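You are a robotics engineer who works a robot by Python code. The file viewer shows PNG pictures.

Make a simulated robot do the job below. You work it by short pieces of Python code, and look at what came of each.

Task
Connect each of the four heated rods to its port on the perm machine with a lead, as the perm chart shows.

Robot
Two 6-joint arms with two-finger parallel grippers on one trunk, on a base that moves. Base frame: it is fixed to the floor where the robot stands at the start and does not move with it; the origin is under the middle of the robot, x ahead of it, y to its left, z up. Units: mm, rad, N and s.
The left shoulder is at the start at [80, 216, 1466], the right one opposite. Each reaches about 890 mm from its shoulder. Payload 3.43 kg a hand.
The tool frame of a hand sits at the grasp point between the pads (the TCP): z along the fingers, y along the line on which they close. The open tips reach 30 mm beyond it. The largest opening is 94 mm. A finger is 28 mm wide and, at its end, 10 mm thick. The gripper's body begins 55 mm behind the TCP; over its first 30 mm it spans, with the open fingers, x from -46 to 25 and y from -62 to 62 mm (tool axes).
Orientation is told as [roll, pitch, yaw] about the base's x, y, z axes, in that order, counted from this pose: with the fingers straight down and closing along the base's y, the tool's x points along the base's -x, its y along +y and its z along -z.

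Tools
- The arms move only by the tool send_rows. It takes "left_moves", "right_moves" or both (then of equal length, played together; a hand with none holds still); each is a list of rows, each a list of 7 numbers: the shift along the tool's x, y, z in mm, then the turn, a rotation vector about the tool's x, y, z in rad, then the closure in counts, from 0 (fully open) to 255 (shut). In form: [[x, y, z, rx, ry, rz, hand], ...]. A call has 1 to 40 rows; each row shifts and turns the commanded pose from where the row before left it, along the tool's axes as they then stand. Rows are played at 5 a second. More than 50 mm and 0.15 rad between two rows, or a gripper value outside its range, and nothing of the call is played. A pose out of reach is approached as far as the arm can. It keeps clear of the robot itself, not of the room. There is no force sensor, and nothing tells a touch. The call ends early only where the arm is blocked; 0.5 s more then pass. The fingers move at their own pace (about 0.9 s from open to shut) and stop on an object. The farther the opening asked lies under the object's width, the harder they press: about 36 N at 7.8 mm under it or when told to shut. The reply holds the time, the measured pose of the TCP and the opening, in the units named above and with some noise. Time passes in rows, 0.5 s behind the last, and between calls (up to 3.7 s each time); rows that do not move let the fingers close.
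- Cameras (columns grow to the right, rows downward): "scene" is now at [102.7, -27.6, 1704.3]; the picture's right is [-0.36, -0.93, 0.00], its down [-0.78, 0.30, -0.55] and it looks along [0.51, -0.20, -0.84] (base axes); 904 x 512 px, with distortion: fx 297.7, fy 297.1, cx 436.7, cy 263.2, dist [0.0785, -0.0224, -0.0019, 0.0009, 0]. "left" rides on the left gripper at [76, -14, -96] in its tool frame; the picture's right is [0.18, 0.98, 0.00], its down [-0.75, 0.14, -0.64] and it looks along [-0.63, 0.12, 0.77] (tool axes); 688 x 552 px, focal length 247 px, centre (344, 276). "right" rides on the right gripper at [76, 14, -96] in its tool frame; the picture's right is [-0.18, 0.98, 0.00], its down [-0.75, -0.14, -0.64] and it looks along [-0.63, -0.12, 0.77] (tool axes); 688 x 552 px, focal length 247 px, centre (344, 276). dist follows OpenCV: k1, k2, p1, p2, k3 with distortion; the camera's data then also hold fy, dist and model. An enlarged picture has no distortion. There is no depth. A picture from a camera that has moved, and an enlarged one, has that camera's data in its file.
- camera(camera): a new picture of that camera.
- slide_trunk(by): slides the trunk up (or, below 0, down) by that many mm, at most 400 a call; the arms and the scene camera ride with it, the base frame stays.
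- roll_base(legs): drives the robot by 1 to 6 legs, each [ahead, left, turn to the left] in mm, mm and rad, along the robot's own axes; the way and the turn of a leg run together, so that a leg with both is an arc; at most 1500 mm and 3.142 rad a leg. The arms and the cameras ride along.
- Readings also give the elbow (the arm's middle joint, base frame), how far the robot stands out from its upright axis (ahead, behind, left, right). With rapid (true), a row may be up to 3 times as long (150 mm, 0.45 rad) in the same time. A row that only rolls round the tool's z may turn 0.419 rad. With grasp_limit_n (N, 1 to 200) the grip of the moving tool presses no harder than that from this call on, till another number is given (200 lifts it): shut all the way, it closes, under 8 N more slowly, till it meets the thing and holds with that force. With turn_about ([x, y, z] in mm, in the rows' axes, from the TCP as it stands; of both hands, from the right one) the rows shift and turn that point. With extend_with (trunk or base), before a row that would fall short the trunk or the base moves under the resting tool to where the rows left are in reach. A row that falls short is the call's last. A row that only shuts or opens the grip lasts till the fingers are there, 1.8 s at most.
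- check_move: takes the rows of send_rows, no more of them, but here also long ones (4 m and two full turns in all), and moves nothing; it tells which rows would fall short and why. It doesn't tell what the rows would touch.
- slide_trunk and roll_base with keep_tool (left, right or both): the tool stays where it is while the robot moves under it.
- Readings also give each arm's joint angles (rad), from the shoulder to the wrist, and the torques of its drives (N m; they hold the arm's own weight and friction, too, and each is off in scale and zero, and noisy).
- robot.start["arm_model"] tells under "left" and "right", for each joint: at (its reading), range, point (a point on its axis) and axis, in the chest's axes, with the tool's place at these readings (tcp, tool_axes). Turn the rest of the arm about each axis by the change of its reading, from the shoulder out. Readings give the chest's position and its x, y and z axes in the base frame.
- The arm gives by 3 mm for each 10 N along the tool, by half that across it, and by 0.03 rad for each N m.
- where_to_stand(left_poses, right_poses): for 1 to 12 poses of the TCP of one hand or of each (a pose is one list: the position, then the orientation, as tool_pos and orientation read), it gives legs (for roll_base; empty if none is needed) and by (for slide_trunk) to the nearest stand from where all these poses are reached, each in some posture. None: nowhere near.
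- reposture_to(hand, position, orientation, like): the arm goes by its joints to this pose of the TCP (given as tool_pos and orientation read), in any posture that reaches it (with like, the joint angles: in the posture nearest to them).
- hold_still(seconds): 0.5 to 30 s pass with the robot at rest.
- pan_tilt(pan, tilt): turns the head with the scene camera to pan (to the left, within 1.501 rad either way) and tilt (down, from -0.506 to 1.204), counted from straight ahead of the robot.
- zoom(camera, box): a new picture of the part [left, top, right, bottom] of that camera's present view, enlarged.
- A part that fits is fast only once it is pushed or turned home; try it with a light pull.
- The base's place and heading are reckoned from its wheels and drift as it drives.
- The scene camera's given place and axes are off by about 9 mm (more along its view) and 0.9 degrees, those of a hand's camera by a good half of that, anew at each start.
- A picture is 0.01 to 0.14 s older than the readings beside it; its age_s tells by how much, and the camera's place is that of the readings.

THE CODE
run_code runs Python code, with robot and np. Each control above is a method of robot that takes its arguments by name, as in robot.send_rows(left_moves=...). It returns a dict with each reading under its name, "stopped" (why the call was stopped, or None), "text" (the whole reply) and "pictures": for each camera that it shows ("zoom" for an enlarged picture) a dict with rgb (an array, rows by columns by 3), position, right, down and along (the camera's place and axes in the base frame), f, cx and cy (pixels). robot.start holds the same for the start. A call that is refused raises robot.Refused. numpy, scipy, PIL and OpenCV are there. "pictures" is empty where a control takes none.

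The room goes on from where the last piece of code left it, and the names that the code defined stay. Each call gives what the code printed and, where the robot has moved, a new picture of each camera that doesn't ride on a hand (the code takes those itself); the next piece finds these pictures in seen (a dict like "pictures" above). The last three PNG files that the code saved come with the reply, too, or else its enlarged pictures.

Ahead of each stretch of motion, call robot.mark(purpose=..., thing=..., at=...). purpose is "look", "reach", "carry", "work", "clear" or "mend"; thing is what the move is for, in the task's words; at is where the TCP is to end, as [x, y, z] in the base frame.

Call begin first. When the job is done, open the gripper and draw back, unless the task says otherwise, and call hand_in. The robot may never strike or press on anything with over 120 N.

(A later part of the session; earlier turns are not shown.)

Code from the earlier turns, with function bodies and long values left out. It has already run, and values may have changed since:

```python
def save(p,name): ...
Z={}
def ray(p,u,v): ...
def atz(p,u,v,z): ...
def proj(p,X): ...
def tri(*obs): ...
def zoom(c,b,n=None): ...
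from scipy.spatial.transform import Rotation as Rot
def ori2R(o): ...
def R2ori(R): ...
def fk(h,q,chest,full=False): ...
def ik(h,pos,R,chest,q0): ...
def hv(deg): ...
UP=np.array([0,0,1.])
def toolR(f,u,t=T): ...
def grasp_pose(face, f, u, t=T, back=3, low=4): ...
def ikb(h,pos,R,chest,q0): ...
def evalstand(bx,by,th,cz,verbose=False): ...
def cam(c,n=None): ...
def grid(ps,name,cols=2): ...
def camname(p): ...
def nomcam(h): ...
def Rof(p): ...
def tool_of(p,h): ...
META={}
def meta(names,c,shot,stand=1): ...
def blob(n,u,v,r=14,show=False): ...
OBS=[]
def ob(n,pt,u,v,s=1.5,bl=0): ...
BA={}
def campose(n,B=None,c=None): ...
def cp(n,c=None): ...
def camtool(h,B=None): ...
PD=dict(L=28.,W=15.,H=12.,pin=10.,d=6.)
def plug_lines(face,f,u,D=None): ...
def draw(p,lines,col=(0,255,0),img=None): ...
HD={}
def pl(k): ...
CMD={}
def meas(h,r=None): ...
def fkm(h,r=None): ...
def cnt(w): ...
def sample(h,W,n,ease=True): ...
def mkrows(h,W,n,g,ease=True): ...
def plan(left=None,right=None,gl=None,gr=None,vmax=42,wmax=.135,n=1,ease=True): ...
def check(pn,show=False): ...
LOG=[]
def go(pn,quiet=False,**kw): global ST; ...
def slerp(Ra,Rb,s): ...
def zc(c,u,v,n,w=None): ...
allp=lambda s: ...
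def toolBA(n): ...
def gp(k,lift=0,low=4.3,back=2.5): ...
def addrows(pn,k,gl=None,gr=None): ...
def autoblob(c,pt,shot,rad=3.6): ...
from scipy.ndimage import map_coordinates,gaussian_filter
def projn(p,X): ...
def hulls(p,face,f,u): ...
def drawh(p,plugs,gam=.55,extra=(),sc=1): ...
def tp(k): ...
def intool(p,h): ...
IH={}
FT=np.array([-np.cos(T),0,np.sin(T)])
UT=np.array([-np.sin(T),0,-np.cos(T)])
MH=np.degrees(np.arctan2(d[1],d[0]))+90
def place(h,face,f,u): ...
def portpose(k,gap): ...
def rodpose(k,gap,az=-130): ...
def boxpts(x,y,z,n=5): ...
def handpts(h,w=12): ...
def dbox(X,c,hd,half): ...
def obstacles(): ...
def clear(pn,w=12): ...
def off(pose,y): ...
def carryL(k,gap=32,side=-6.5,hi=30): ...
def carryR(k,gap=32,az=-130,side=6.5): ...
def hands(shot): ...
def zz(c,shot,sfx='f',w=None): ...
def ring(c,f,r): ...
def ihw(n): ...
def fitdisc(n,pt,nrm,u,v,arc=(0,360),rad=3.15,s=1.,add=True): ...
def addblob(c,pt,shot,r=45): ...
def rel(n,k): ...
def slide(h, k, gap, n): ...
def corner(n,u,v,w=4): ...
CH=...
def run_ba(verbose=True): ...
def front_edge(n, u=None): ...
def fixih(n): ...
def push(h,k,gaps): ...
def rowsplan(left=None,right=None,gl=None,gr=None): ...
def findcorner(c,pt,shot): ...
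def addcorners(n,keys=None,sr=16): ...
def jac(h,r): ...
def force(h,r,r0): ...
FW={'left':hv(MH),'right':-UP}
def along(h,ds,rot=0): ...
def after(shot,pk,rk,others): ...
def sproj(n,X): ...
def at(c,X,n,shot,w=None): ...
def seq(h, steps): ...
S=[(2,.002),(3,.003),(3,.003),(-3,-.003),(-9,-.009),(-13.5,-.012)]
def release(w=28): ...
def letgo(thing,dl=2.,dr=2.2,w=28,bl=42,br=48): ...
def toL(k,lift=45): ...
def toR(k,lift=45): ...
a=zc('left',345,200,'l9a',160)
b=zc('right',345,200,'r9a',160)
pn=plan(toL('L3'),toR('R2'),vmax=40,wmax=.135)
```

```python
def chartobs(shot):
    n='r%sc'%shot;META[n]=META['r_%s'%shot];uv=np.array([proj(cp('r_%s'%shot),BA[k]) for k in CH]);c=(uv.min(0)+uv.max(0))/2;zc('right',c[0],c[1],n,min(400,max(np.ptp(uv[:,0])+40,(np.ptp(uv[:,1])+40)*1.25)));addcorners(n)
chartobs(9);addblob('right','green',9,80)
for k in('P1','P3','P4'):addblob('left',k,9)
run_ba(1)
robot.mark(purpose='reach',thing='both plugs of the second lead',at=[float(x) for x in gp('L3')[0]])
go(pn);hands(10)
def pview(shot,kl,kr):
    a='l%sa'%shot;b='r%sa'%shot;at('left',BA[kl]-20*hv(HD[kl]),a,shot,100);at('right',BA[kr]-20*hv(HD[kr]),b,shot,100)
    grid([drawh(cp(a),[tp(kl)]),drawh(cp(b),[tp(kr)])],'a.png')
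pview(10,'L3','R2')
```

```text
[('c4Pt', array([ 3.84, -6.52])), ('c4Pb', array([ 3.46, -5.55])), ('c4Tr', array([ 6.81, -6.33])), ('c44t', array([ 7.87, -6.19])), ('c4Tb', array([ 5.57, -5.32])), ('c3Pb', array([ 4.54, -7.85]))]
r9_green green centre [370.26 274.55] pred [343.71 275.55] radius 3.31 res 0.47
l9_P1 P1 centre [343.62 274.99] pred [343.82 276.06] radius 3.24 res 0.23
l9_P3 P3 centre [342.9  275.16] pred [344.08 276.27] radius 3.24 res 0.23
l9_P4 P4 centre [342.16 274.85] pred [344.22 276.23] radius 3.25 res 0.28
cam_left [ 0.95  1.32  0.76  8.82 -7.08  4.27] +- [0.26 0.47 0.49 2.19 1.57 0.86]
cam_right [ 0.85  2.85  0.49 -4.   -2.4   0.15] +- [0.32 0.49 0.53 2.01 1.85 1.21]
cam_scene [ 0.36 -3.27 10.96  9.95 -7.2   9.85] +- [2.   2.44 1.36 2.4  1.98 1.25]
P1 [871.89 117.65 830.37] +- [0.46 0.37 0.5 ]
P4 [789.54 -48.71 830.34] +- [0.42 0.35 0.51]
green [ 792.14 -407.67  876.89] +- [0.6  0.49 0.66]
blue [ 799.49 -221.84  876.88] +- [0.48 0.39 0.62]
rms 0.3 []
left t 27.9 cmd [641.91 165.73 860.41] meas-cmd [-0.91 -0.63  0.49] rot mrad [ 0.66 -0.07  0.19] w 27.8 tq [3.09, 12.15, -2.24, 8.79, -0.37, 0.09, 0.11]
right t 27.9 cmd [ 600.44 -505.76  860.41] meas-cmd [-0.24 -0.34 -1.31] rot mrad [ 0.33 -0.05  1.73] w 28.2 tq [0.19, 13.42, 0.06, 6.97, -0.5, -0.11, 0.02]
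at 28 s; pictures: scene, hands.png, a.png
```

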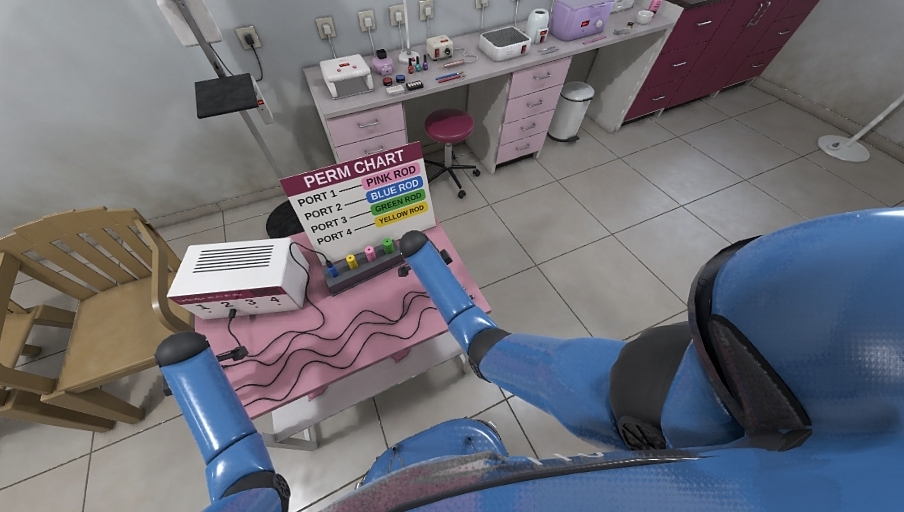

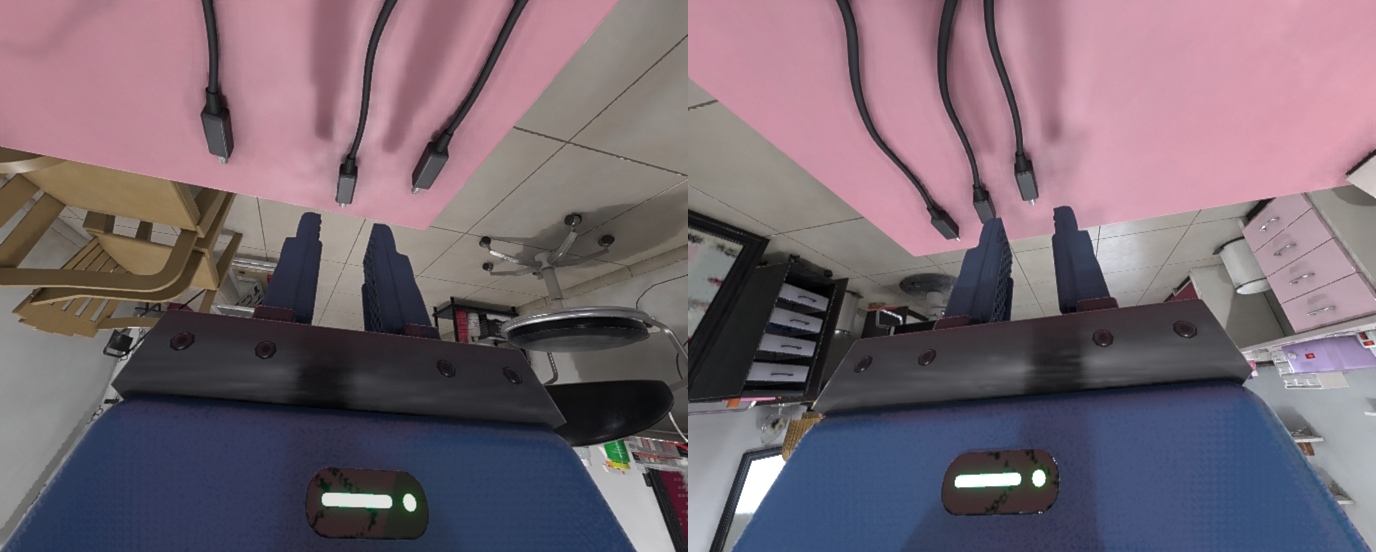

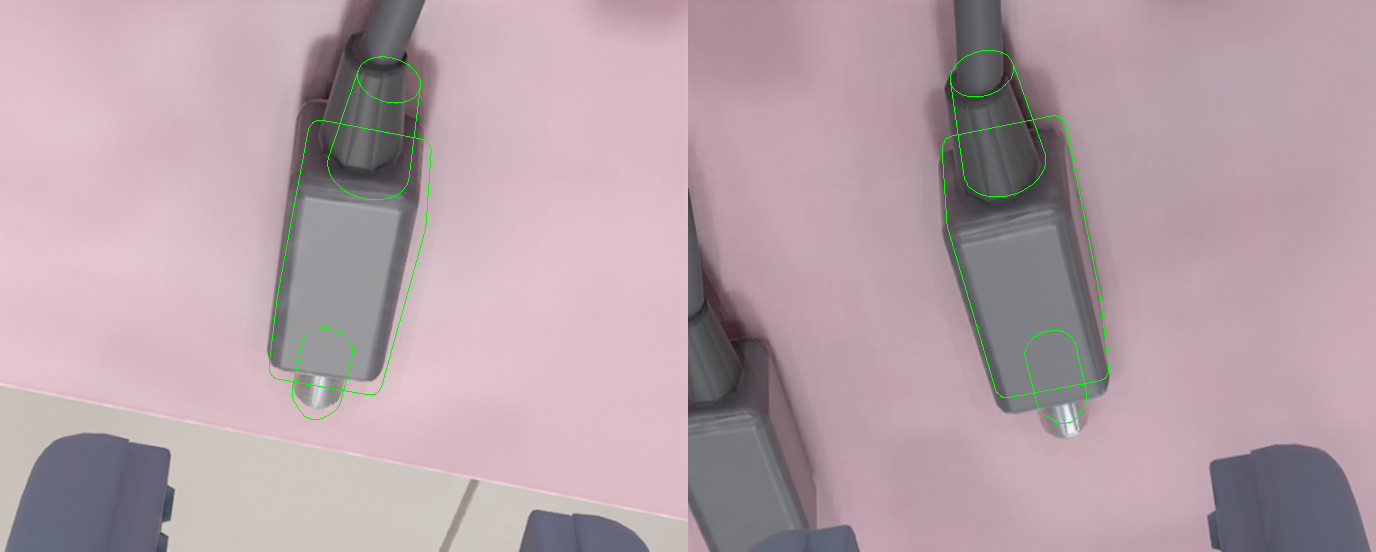

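```python
def silfit(n,k,show=False):
    # image shift of the plug's front half against the model, from the outline's edges
    p=cp(n);H=hulls(p,*tp(k))[0];g=gaussian_filter(p['rgb'][...,0].astype(float),1.2);gy,gx=np.gradient(g)
    F,f,u=tp(k);c0=proj(p,F-12*f);ax=proj(p,F)-c0;L=np.linalg.norm(ax);ax/=L;pts=[];ns=[]
    cen=H.mean(0)
    for a,b in zip(H,np.roll(H,-1,0)):
        l=np.linalg.norm(b-a)
        for s in np.arange(0,l,3.)/l:
            x=a+s*(b-a);nn=np.array([b[1]-a[1],a[0]-b[0]])/l;nn*=np.sign(nn@(x-cen))
            if (x-c0)@ax>-.3*L:pts.append(x);ns.append(nn)
    pts=np.array(pts);ns=np.array(ns);f0=proj(p,F)
    def sc(x):
        Rr=np.array([[np.cos(x[2]),-np.sin(x[2])],[np.sin(x[2]),np.cos(x[2])]]);X=(pts-f0)@Rr.T+f0+x[:2]
        v=map_coordinates(gx,[X[:,1]-.5,X[:,0]-.5],order=1)*ns[:,0]+map_coordinates(gy,[X[:,1]-.5,X[:,0]-.5],order=1)*ns[:,1];return -np.sqrt(np.maximum(v,0)).mean()
    best=min(((sc(np.array([a,b,t])),a,b,t) for a in range(-36,37,2) for b in range(-36,37,2) for t in(-.04,0,.04)))
    from scipy.optimize import minimize
    x0=np.array(best[1:],float);o=minimize(sc,x0,method='Nelder-Mead',options=dict(initial_simplex=x0+np.r_[[[0,0,0]],np.diag([1,1,.02])]));print(n,k,'shift',o.x[:2],'turn',np.degrees(o.x[2]).round(1),'score',round(-o.fun,2));return o.x
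def addplug(c,k,shot,add=True):
    n='%s%s_%s'%(c[0],shot,k);at(c,BA[k]-20*hv(HD[k]),n,shot,125);x=silfit(n,k);uv=proj(cp(n),BA[k])+x[:2]
    if add:OBS.append((n,k,uv[0],uv[1],3.))
    return n
ns=[(addplug(c,k,10),k) for c,k in(('left','L2'),('left','L3'),('left','L4'),('right','R2'),('right','R4'))]
run_ba(0);print(BA['shot_l10'],BA['shot_r10'])
grid([drawh(cp(n),[tp(k)]) for n,k in ns],'a.png',3)
for h,n in(('left','l10a'),('right','r10a')):print(toolBA(n)[0],meas(h)[0],fkm(h)[0],CMD[h][0])
```

```text
l10_L2 L2 shift [  0.07 -10.5 ] turn 1.5 score 3.94
l10_L3 L3 shift [-1.51 -9.75] turn -2.2 score 4.83
l10_L4 L4 shift [  0.97 -11.85] turn -2.7 score 3.93
r10_R2 R2 shift [ 0.68 12.07] turn -1.1 score 3.53
r10_R4 R4 shift [2.81 8.86] turn 0.8 score 3.85
rms 0.29 []
[-0.14  0.61  0.88  0.31  0.08 -0.03] [ 0.18  0.82 -0.85  0.36 -0.11 -0.05]
[641.07 164.39 860.94] [641.  165.1 860.9] [640.67 165.53 859.74] [641.91 165.73 860.41]
[ 600.94 -504.36  859.79] [ 600.2 -506.1  859.1] [ 600.3  -505.3   858.44] [ 600.44 -505.76  860.41]
at 28 s; pictures: none, as the robot has not moved
```

```python
HD['L3']+=1.3;HD['R2']+=.6;HD['L4']+=1
ZP=lambda:np.mean([BA[k][2] for k in('L1','L2','L3','L4','R1','R2','R3','R4')])
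def gp(k,lift=0,low=4.3,back=2.5):
    f=hv(HD[k]);F=BA[k]-PD['pin']*f;F[2]=ZP();p,R=grasp_pose(F,f,UP,low=low,back=back);return p+lift*UP,R
def grip(kl,kr,shot0,shot):
    CMD['left']=toolBA('l_%s'%shot0);CMD['right']=toolBA('r_%s'%shot0)
    pn=addrows(addrows(plan([gp(kl)],[gp(kr)],n=5),1),1,255,255);go(pn);hands(shot);zz('left',shot);zz('right',shot)
print(ZP())
grip('L3','R2',10,11)
ns=[(addplug(c,k,11),k) for c,k in(('left','L2'),('left','L4'),('right','R4'))]
run_ba(0);print(BA['shot_l11'],BA['shot_r11'])
def setih(h,k,n):
    # from the plug's height on the table and its front edge in the picture
    p,R=toolBA(n);F=R.T@(tp(k)[0]-p);print('prior',F);F[1]=0;IH[h]=(F,FT,UT)
    f=R@FT;u=R@UT
    for it in range(3):
        v,vm=front_edge(n);IH[h]=(IH[h][0]+(v-vm)/Z[n]['f']*152/.46*FT*.6+(v-vm)/Z[n]['f']*152/.89*UT*.4,FT,UT)
    print(h,IH[h][0],front_edge(n),'height',(p+R@IH[h][0])[2])
setih('left','L3','l11f');setih('right','R2','r11f')
grid([drawh(cp('l11f'),[ihw('l11f')]),drawh(cp('r11f'),[ihw('r11f')])]+[drawh(cp(n),[tp(k)]) for n,k in ns[1:]],'a.png')
```

```text
786.8071554702154
left t 30.0 cmd [642.81 165.46 815.61] meas-cmd [ 1.49  0.34 -1.71] rot mrad [ 1.66 -0.14 -2.5 ] w 11.1 tq [2.62, 12.51, -2.4, 7.92, -0.55, -0.09, 0.11]
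right t 30.0 cmd [ 600.01 -506.04  815.61] meas-cmd [-0.21 -2.16 -0.31] rot mrad [ 2.57  1.46 -5.58] w 11.4 tq [-0.35, 14.34, 0.57, 5.83, -0.5, -0.14, 0.05]
l11_L2 L2 shift [13.59 -7.62] turn 1.6 score 3.79
l11_L4 L4 shift [ 8.11 -8.87] turn -1.4 score 3.65
r11_R4 R4 shift [ 4.45 -2.31] turn 1.0 score 3.9
rms 0.29 []
[ 0.76  0.06  0.9   0.18 -0.06 -0.22] [-0.36  0.15  0.19 -0.03  0.09 -0.13]
prior [-12.79   1.22  37.53]
left [-13.07   0.    37.56] (np.float64(367.10007220424336), np.float64(367.10009934696745)) height 786.544755596819
prior [-12.29  -0.36  38.81]
right [-12.61   0.    38.84] (np.float64(352.226822778506), np.float64(352.22695541482767)) height 786.691326925274
at 30 s; pictures: scene, hands.png, a.png
```

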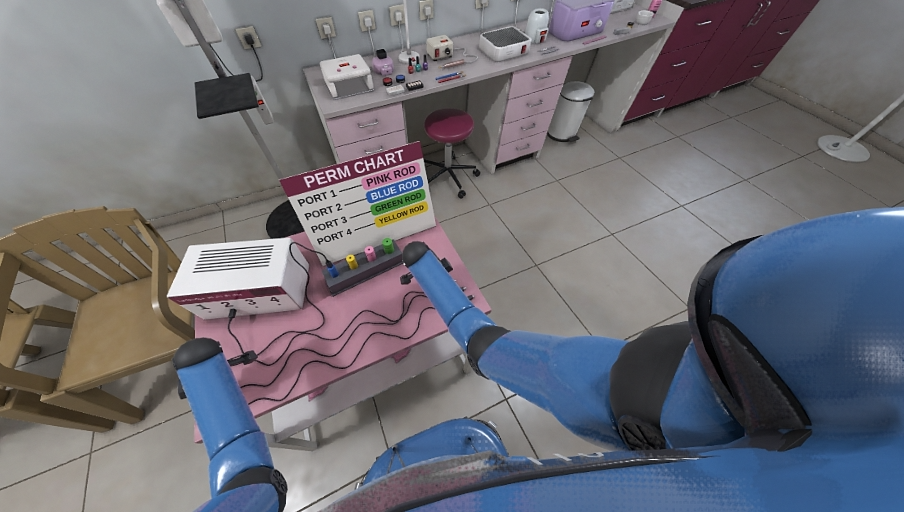

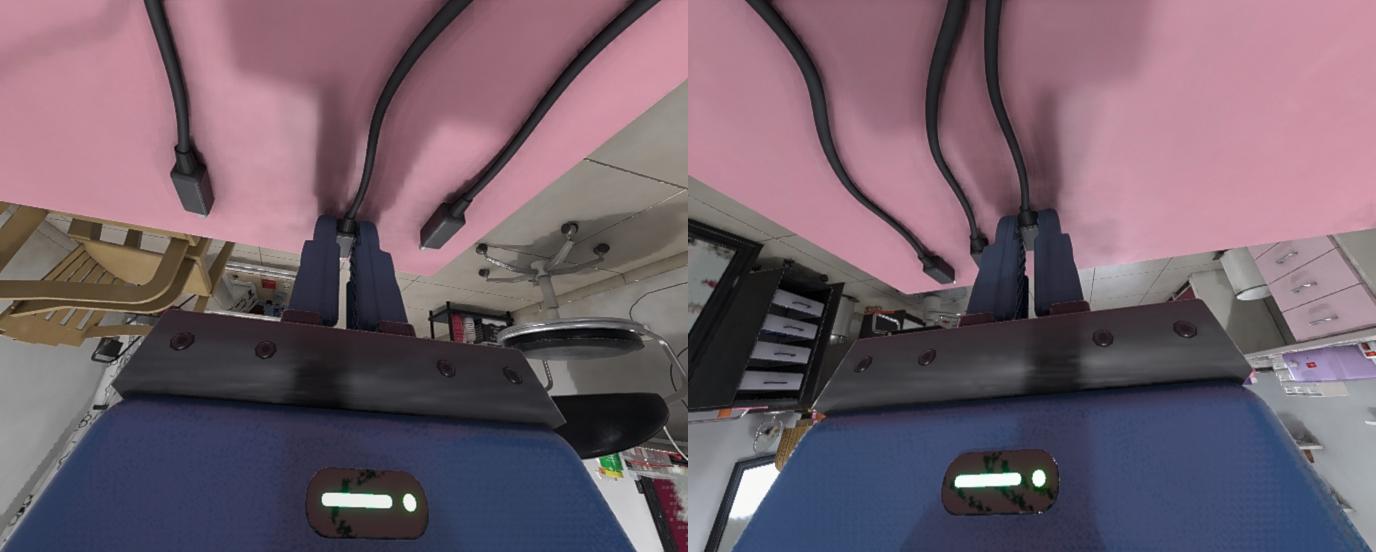

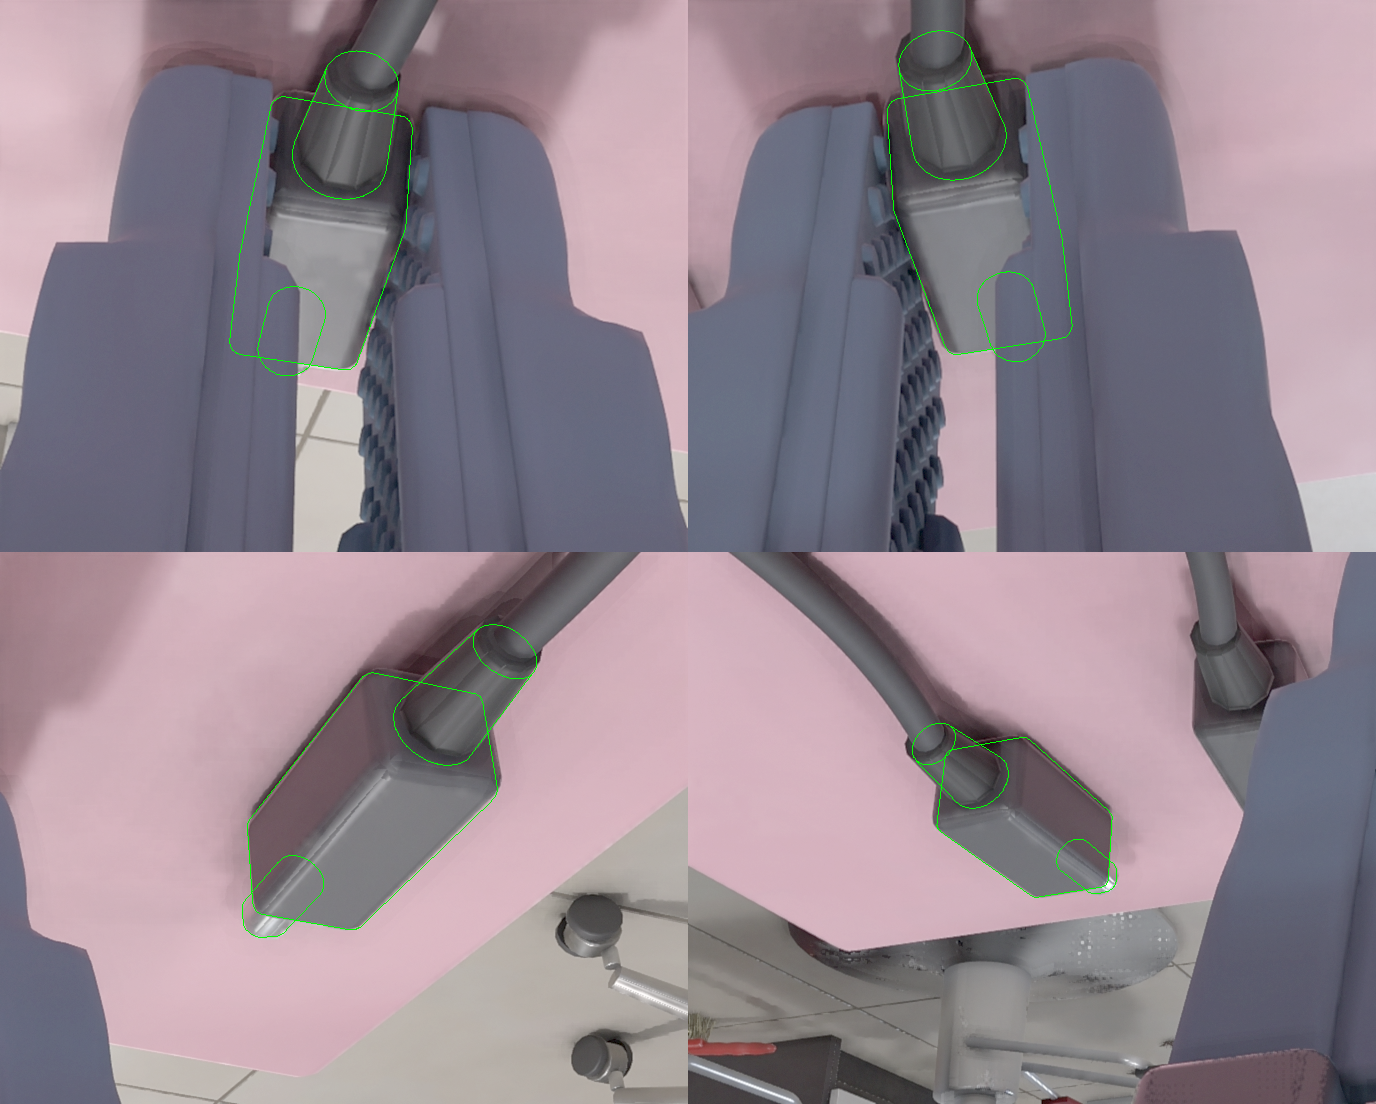

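```python
def carryL(k,gap=15.5,hi=25):
    p0,R0_=CMD['left'];p1,R1=portpose(k,gap);pb=p1-22*hv(MH)+[0,0,5]
    m=p0+.5*(pb-p0);m[2]=p1[2]+hi
    return [(p0+[0,0,30]+.08*(pb-p0),slerp(R0_,R1,.08)),(m,slerp(R0_,R1,.55)),(pb,slerp(R0_,R1,.96)),(p1,R1)]
def carryR(k,gap=15.5,az=-130):
    p0,R0_=CMD['right'];p1,R1=rodpose(k,gap,az);pb=p1+[-10,-8,24]
    m=p0+.6*(pb-p0)+[-10,0,0];m[2]=pb[2]
    return [(p0+[0,0,35]+.06*(pb-p0),slerp(R0_,R1,.06)),(m,slerp(R0_,R1,.62)),(pb,slerp(R0_,R1,.96)),(p1,R1)]
CMD['left']=toolBA('l11f');CMD['right']=toolBA('r11f')
pn=plan(carryL('P4',hi=32),carryR('yellow'),vmax=36,wmax=.125);check(pn);clear(pn)
print(pn['left'][1][-6:],pn['right'][1][-6:])
```

```text
left 22 rows, margin 0.49 max dq 0.12 min z 815.1
right 22 rows, margin 0.26 max dq 0.1 min z 816.6
every row is in reach
left {('fing', 'table'): (2, 0), ('fing', 'mach'): (18, 22), ('body', 'mach'): (25, 22)}
right {('fing', 'table'): (3, 0), ('fing', 'rods'): (19, 22), ('body', 'rods'): (26, 22), ('upper', 'rods'): (35, 22)}
[[712.8    6.46 874.38]
 [719.66  -5.74 869.64]
 [727.97 -16.64 865.18]
 [738.23 -24.32 861.75]
 [747.63 -28.32 859.58]
 [750.75 -29.62 858.85]] [[ 744.52 -336.11  944.26]
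 [ 756.68 -324.68  944.26]
 [ 766.84 -315.62  944.26]
 [ 773.39 -310.19  935.18]
 [ 776.72 -307.6   923.84]
 [ 777.78 -306.82  920.26]]
at 30 s; pictures: scene
```

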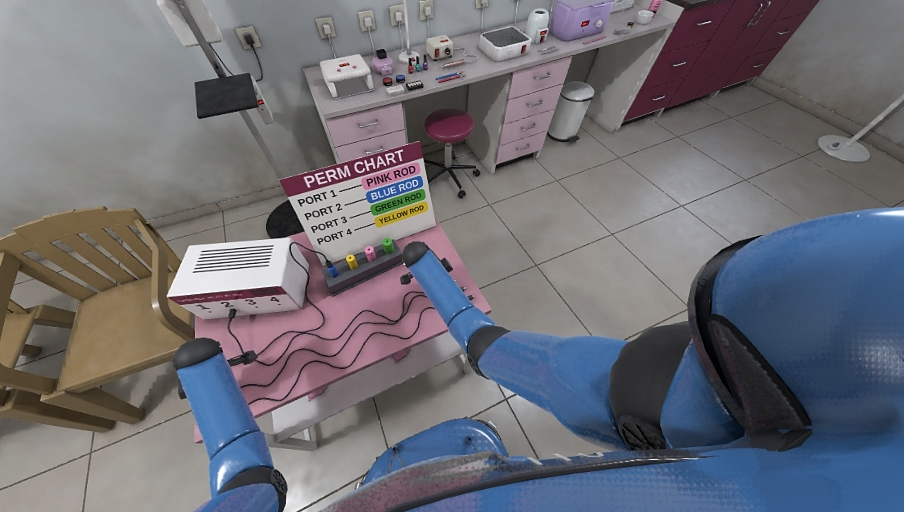

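```python
Z['s_11']=cam('scene');META['s_11']=('scene','s11',1)
for k in('yellow','pink','green','P3','P4','P1'):addblob('scene',k,11,14)
at('scene',np.array([905,-300,890]),'s11c',11,110);addcorners('s11c',sr=6)
at('scene',np.array([890,-480,890]),'s11d',11,110)
run_ba(1)
robot.mark(purpose='carry',thing='second lead to port 4 and the yellow rod',at=[float(x) for x in portpose('P4',0)[0]])
go(pn);hands(12);zz('left',12);zz('right',12)
grid([drawh(cp('l12f'),[ihw('l12f')],extra=[ring(BA['P4'],hv(MH),3.25)]),drawh(cp('r12f'),[ihw('r12f')],extra=[ring(BA['yellow'],UP,3.25),ring(BA['yellow'],UP,11.5)])],'a.png')
save(zoom('scene',[160,210,500,450]),'all.png')
```

```text
s11_yellow yellow centre [477.19 240.68] pred [445.71 256.37] radius 2.32 res 0.46
s11_pink pink centre [416.85 288.91] pred [446.61 256.3 ] radius 3.6 res 0.43
s11_green green centre [464.32 290.96] pred [448.27 255.86] radius 3.19 res 0.25
s11_P3 P3 centre [424.71 226.37] pred [442.93 254.25] radius 2.4 res 0.18
s11_P4 P4 centre [423.97 224.47] pred [442.81 254.45] radius 3.27 res 0.38
s11_P1 P1 centre [410.8  228.95] pred [443.58 253.59] radius 3.29 res 0.43
[('c4Pt', array([0.11, 0.99])), ('c4Pb', array([0.22, 1.1 ])), ('c4Tr', array([0.29, 0.78])), ('c44t', array([0.36, 0.81])), ('c4Tb', array([0.46, 0.77])), ('c3Pb', array([0.28, 1.01]))]
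cam_left [ 0.9   1.5   0.63  9.4  -6.77  3.92] +- [0.25 0.46 0.44 2.15 1.54 0.83]
cam_right [ 0.72  2.54  0.47 -6.43 -1.43 -0.58] +- [0.32 0.49 0.51 2.01 1.87 1.2 ]
cam_scene [ 1.19 -4.   11.14  9.52 -7.6   7.95] +- [1.95 2.4  1.27 2.37 1.96 1.24]
P1 [871.83 117.58 830.45] +- [0.42 0.35 0.48]
P4 [789.53 -48.93 830.43] +- [0.38 0.35 0.49]
green [ 792.05 -407.94  876.99] +- [0.58 0.48 0.66]
blue [ 799.38 -222.12  877.04] +- [0.47 0.39 0.62]
rms 3.71 [('s11_yellow', 'yellow', array([-36.3 ,  18.45])), ('s11_pink', 'pink', array([ 26.84, -25.99])), ('s11_green', 'green', array([-17.13, -24.75])), ('s11_P3', 'P3', array([ 0.12, 12.85])), ('s11_P4', 'P4', array([ 1.93, 19.26])), ('s11_P1', 'P1', array([11.95,  0.78])), ('s11c', 'c4Pt', array([-1.32, -8.05])), ('s11c', 'c4Pb', array([-3.69, -7.42])), ('s11c', 'c44t', array([2.11, 4.26])), ('s11c', 'c3Pb', array([ 0.5 , -8.98]))]
left t 34.9 cmd [750.75 -29.62 858.85] meas-cmd [-0.55  1.02  0.15] rot mrad [-0.45 -4.99  1.92] w 11.1 tq [2.71, 14.01, -1.93, 8.74, 0.21, 0.29, 0.11]
right t 34.9 cmd [ 777.78 -306.82  920.26] meas-cmd [-0.18 -1.48 -1.56] rot mrad [1.55 2.56 3.27] w 11.4 tq [-1.21, 17.21, 0.41, 7.07, 0.81, 0.08, 0.07]
at 35 s; pictures: scene, hands.png, a.png, all.png
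```

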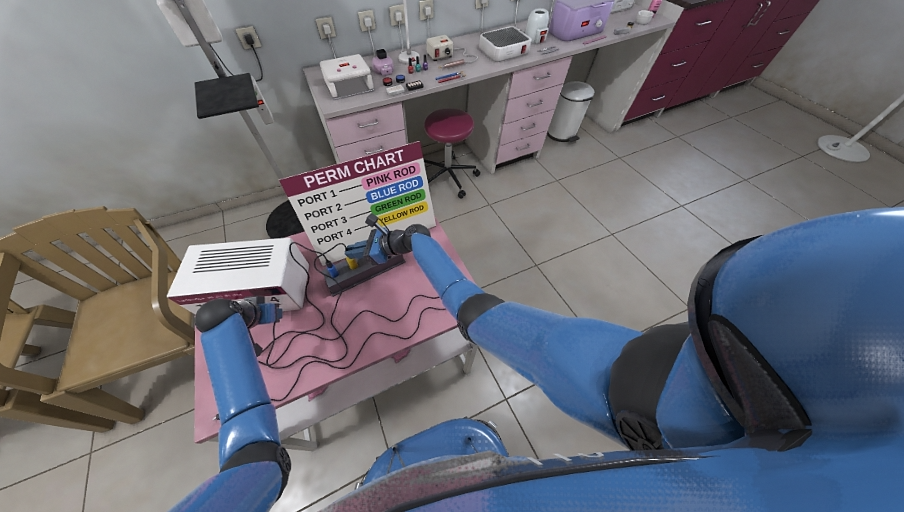

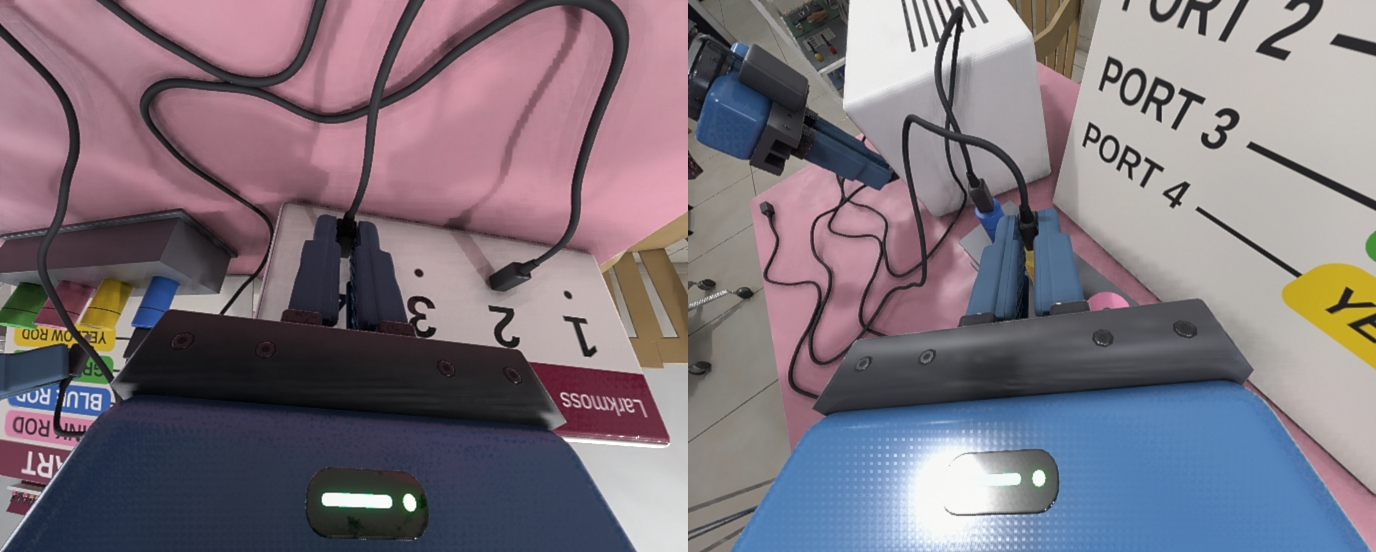

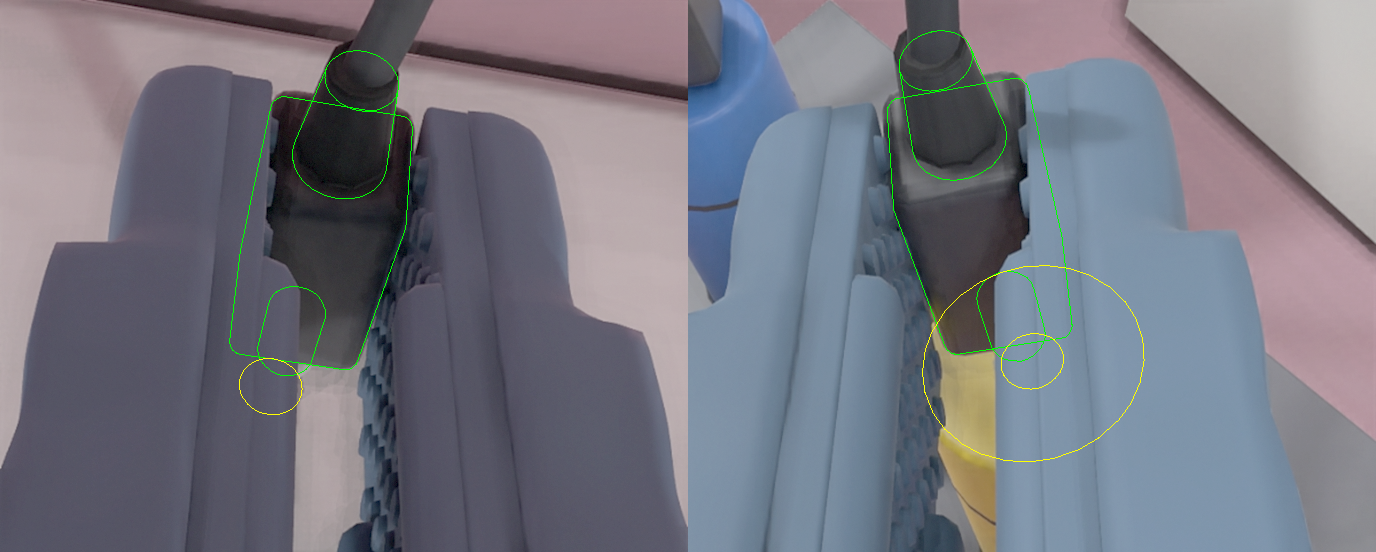

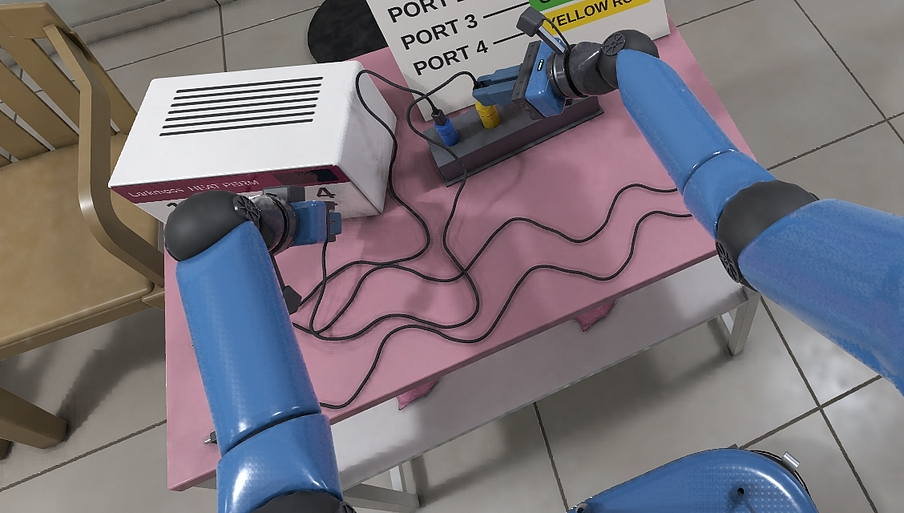

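```python
OBS[:]=[o for o in OBS if not o[0].startswith('s11_')];run_ba(0)
for k in('yellow','pink','green','P3','P4','P1'):
    n='s11_'+k;u,v=proj(cp(n),BA[k]);u,v=blob(n,u,v,13);print(k,np.array([u,v])-proj(cp(n),BA[k]));OBS.append((n,k,u,v,.5))
for k in('P1','P3'):addblob('left',k,12)
chartobs(12);run_ba(1);fixih('l12f');fixih('r12f');rel('l12f','P4');rel('r12f','yellow')
at('left',BA['yellow']+[0,0,15],'l12y',12,90);at('scene',BA['P4'],'s12p',12,50);at('scene',BA['yellow']+[0,0,15],'s12q',12,45)
RR={'blue':10.,'yellow':11.5,'pink':13.,'green':14.5}
grid([drawh(cp('l12f'),[ihw('l12f')],extra=[ring(BA['P4'],hv(MH),3.25)]),drawh(cp('r12f'),[ihw('r12f')],extra=[ring(BA['yellow'],UP,3.25),ring(BA['yellow'],UP,11.5)]),drawh(cp('l12y'),[ihw('r12f')],extra=[ring(BA['yellow'],UP,11.5)]),drawh(cp('s11_yellow'),[],extra=[ring(BA[k],UP,RR[k]) for k in RR])[:,100:788]],'a.png')
grid([drawh(cp('s12q'),[ihw('r12f')],extra=[ring(BA['yellow'],UP,3.25)]),drawh(cp('s12p'),[ihw('l12f')],extra=[ring(BA[k],hv(MH),3.25) for k in('P3','P4')])],'b.png',1)
```

```text
rms 0.29 []
yellow [-0.45 -0.03]
pink [-0.49  0.01]
green [-0.31  0.05]
P3 [-0.25 -0.65]
P4 [-0.26 -0.23]
P1 [-0.02 -0.85]
l12_P1 P1 centre [340.1  274.75] pred [343.58 276.13] radius 3.25 res 0.26
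l12_P3 P3 centre [338.43 275.15] pred [343.85 276.04] radius 3.25 res 0.24
[('c4Pt', array([-0.38,  1.63])), ('c4Pb', array([-0.12,  1.36])), ('c4Tr', array([-0.73,  1.66])), ('c44t', array([-0.78,  1.67])), ('c4Tb', array([-0.34,  1.35])), ('c3Pb', array([-0.26,  1.93]))]
cam_left [ 0.96  1.53  0.6   9.42 -7.19  4.24] +- [0.24 0.45 0.43 2.1  1.43 0.8 ]
cam_right [ 0.88  2.95  0.33 -3.98 -2.52 -0.03] +- [0.31 0.47 0.5  1.85 1.8  1.17]
cam_scene [ 1.43 -3.33 11.1  10.09 -8.08  9.54] +- [1.79 2.25 1.24 2.23 1.8  1.11]
P1 [871.75 117.53 830.42] +- [0.41 0.34 0.46]
P4 [789.37 -48.93 830.4 ] +- [0.36 0.32 0.47]
green [ 792.05 -407.86  876.98] +- [0.54 0.45 0.62]
blue [ 799.36 -222.07  876.96] +- [0.44 0.36 0.59]
rms 0.28 []
l12f front edge 366.9 366.7 shift 0.02 (np.float64(366.91343622674333), np.float64(366.9048156504262))
r12f front edge 354.2 351.8 shift 0.23 (np.float64(354.1692950472058), np.float64(354.03376245829224))
l12f P4 target in plug frame (f,s,u) [15.42 -1.13 -0.41] axis err mrad (s,u) [-5.22 -5.36]
r12f yellow target in plug frame (f,s,u) [15.37  0.38 -1.62] axis err mrad (s,u) [ 1.93 -1.41]
at 35 s; pictures: a.png, b.png
```

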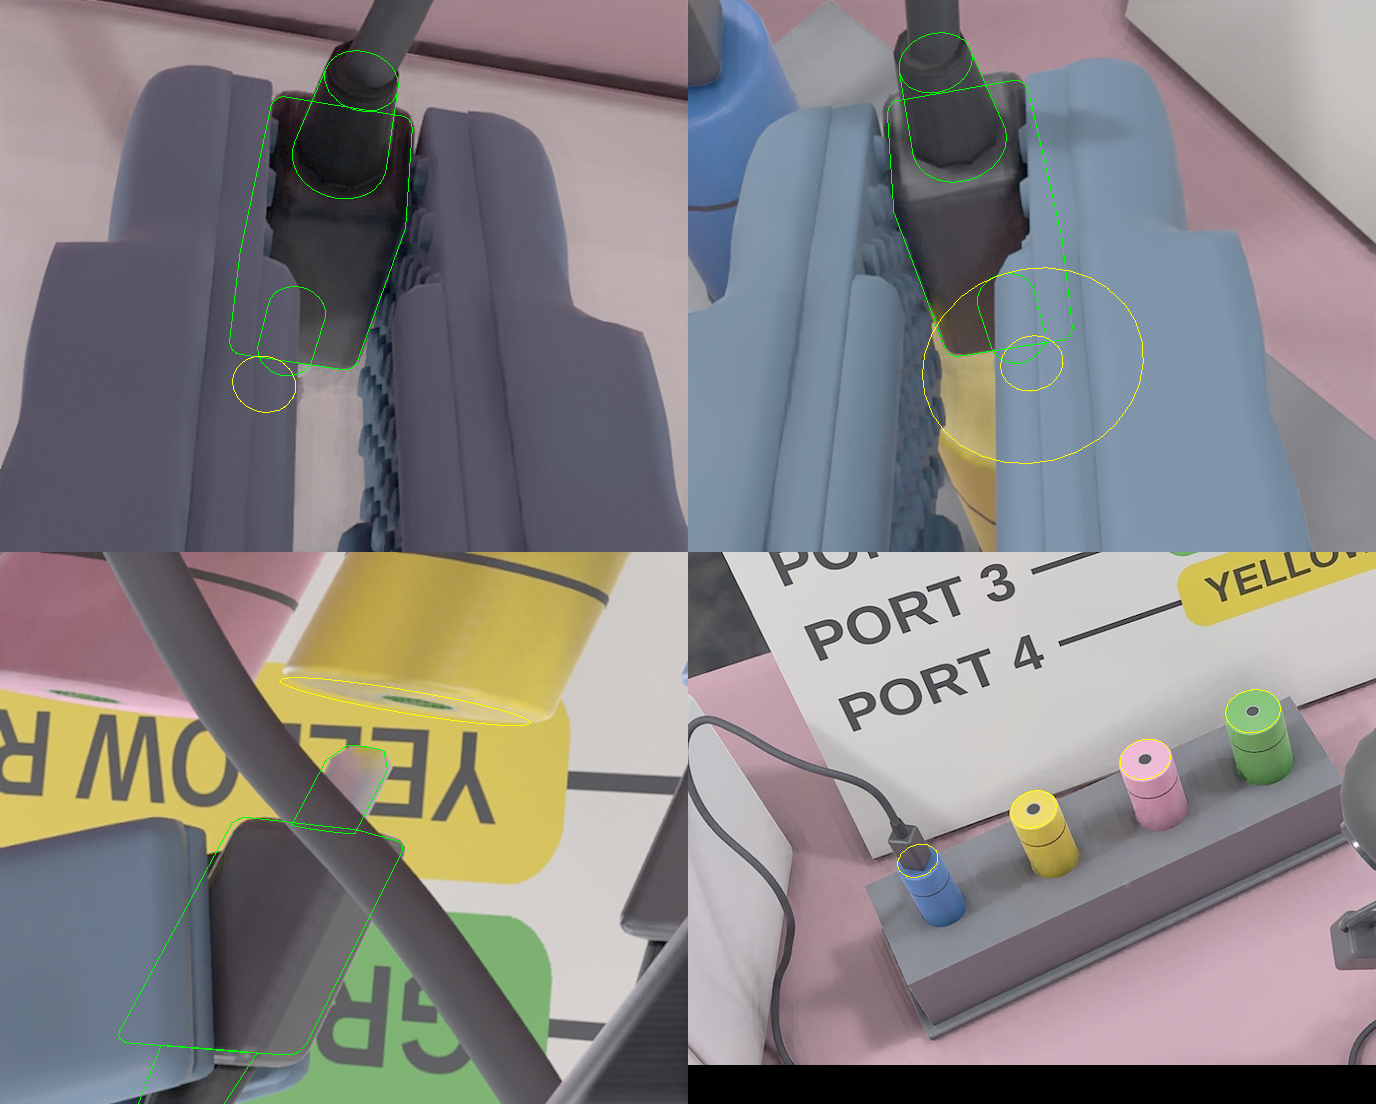

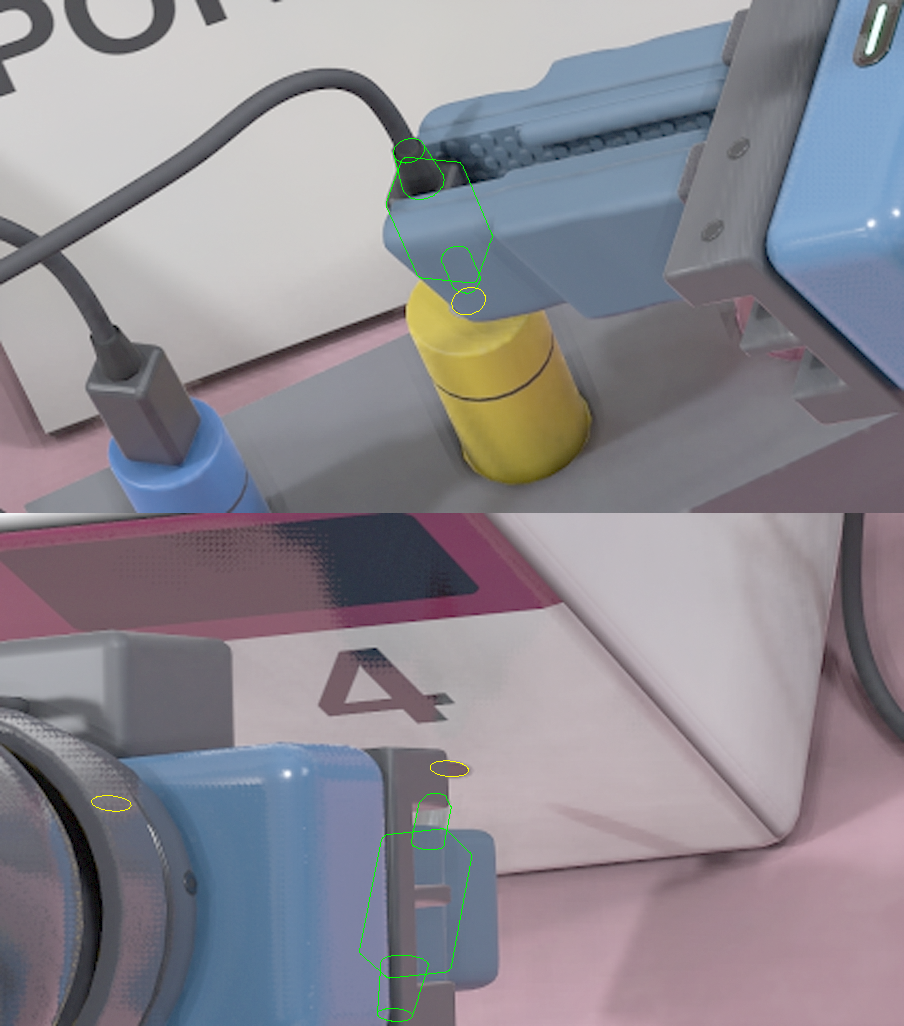

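```python
OBS.append(('l12y','yellow',417.5,150.5,1.5));run_ba(0);rel('l12f','P4');rel('r12f','yellow');print(BA['shot_l12'],BA['shot_r12'])
at('left',BA['yellow']+[0,0,10],'l12z',12,55)
F,f,u=ihw('r12f');F2=BA['yellow']+15.3*UP
grid([drawh(cp('l12z'),[]),drawh(cp('l12z'),[ihw('r12f')],extra=[ring(BA['yellow'],UP,11.5),ring(BA['yellow'],UP,3.25),[F,F+15*f]])],'a.png')
```

```text
rms 0.28 []
l12f P4 target in plug frame (f,s,u) [15.69 -1.02 -0.51] axis err mrad (s,u) [-4.6  -5.33]
r12f yellow target in plug frame (f,s,u) [15.44  0.41 -1.66] axis err mrad (s,u) [ 1.92 -1.42]
[ 0.03  0.61  0.11  0.33 -0.14 -0.75] [ 0.12 -0.    0.21  0.04 -0.06 -0.05]
at 35 s; pictures: a.png
```

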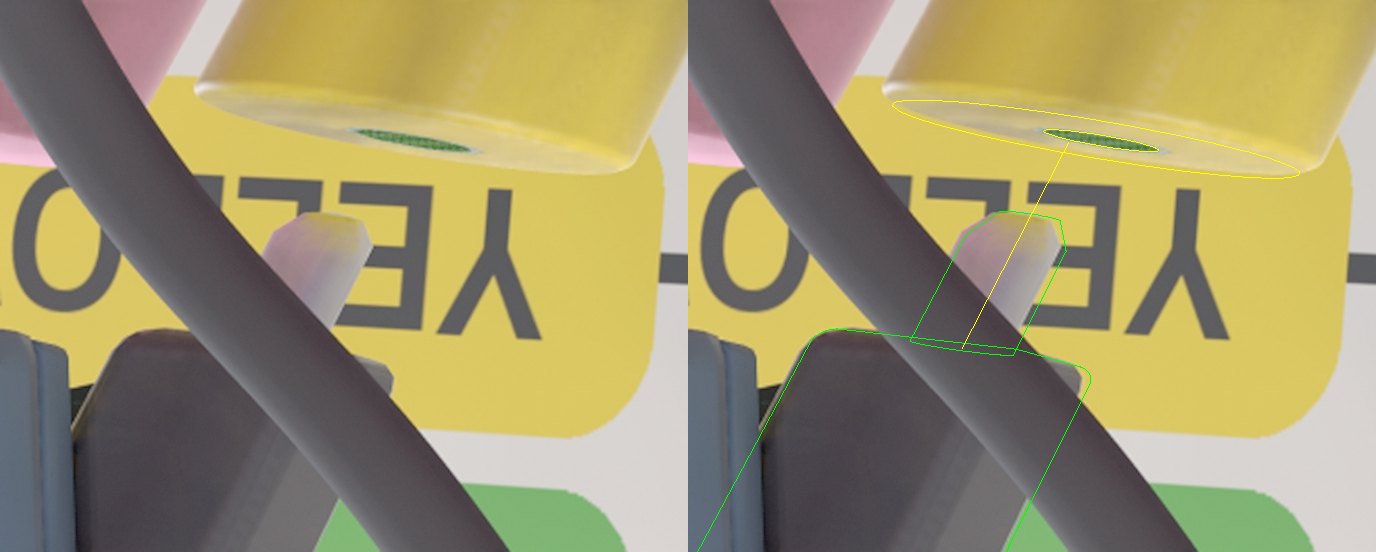

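```python
IH['right']=(IH['right'][0]+.3*UT,FT,UT)
def press(pk,rk,shot):
    CMD['left']=toolBA('l_%s'%shot);CMD['right']=toolBA('r_%s'%shot);out={}
    for h,k in(('left',pk),('right',rk)):
        W=[];F,f,u=IH[h]
        for g in(13,11.5,9,6,2.5,-1.5,-5.5,-9.5,-13):
            p,R=slide(h,k,g,0);a=.014*np.clip((0-g)/13,0,1);Rr=Rot.from_rotvec(-a*(R@np.cross(u,f))).as_matrix()@R;W.append((p+R@F-Rr@F,Rr))
        out[h]=W
    robot.mark(purpose='work',thing='press the plugs into port %s and the %s rod'%(pk[1],rk),at=[float(x) for x in slide('left',pk,0,0)[0]])
    go(rowsplan(out['left'],out['right']));print(force('left',LOG[-1],LOG[-2])[0],force('right',LOG[-1],LOG[-2])[0])
press('P4','yellow',12)
after(13,'P4','yellow',['P1','P3'])
at('left',BA['yellow']+[0,0,10],'l13y',13,90);grid([drawh(cp('l13f'),[ihw('l13f')]),drawh(cp('r13f'),[ihw('r13f')]),drawh(cp('l13y'),[])],'a.png')
```

```text
left t 37.3 cmd [775.53 -42.34 858.36] meas-cmd [-10.03   4.24   0.54] rot mrad [14.14 18.3  -1.94] w 11.1 tq [-3.14, 25.35, -2.28, 12.58, 2.41, 4.15, 0.24]
right t 37.3 cmd [ 778.56 -306.22  892.17] meas-cmd [ 0.04  0.02 10.93] rot mrad [  9.52 -22.98  -4.07] w 11.4 tq [-2.43, 5.47, 0.2, -1.08, -1.98, -0.17, -0.05]
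[ 21.32 -12.71  -2.26] [  0.66   2.01 -18.73]
l13_P1 P1 centre [350.66 269.26] pred [343.69 276.05] radius 3.27 res 0.27
l13_P3 P3 centre [343.72 268.19] pred [343.88 275.84] radius 3.27 res 0.29
[('c4Pt', array([ 1.98, -1.98])), ('c4Pb', array([ 1.79, -1.73])), ('c4Tr', array([ 2.4, -1.6])), ('c44t', array([ 2.6 , -1.48])), ('c4Tb', array([ 2.05, -1.43])), ('c3Pb', array([ 2.46, -2.15]))]
rms 0.28 []
l13f P4 target in plug frame (f,s,u) [0.   0.21 0.13] axis err mrad (s,u) [-1.91  4.53]
r13f yellow target in plug frame (f,s,u) [0.1  0.68 0.88] axis err mrad (s,u) [-9.59  8.53]
(np.float64(366.71741596914444), np.float64(366.51421862069463)) (np.float64(376.741521385912), np.float64(356.4486312289577))
at 37 s; pictures: scene, hands.png, b.png, a.png
```

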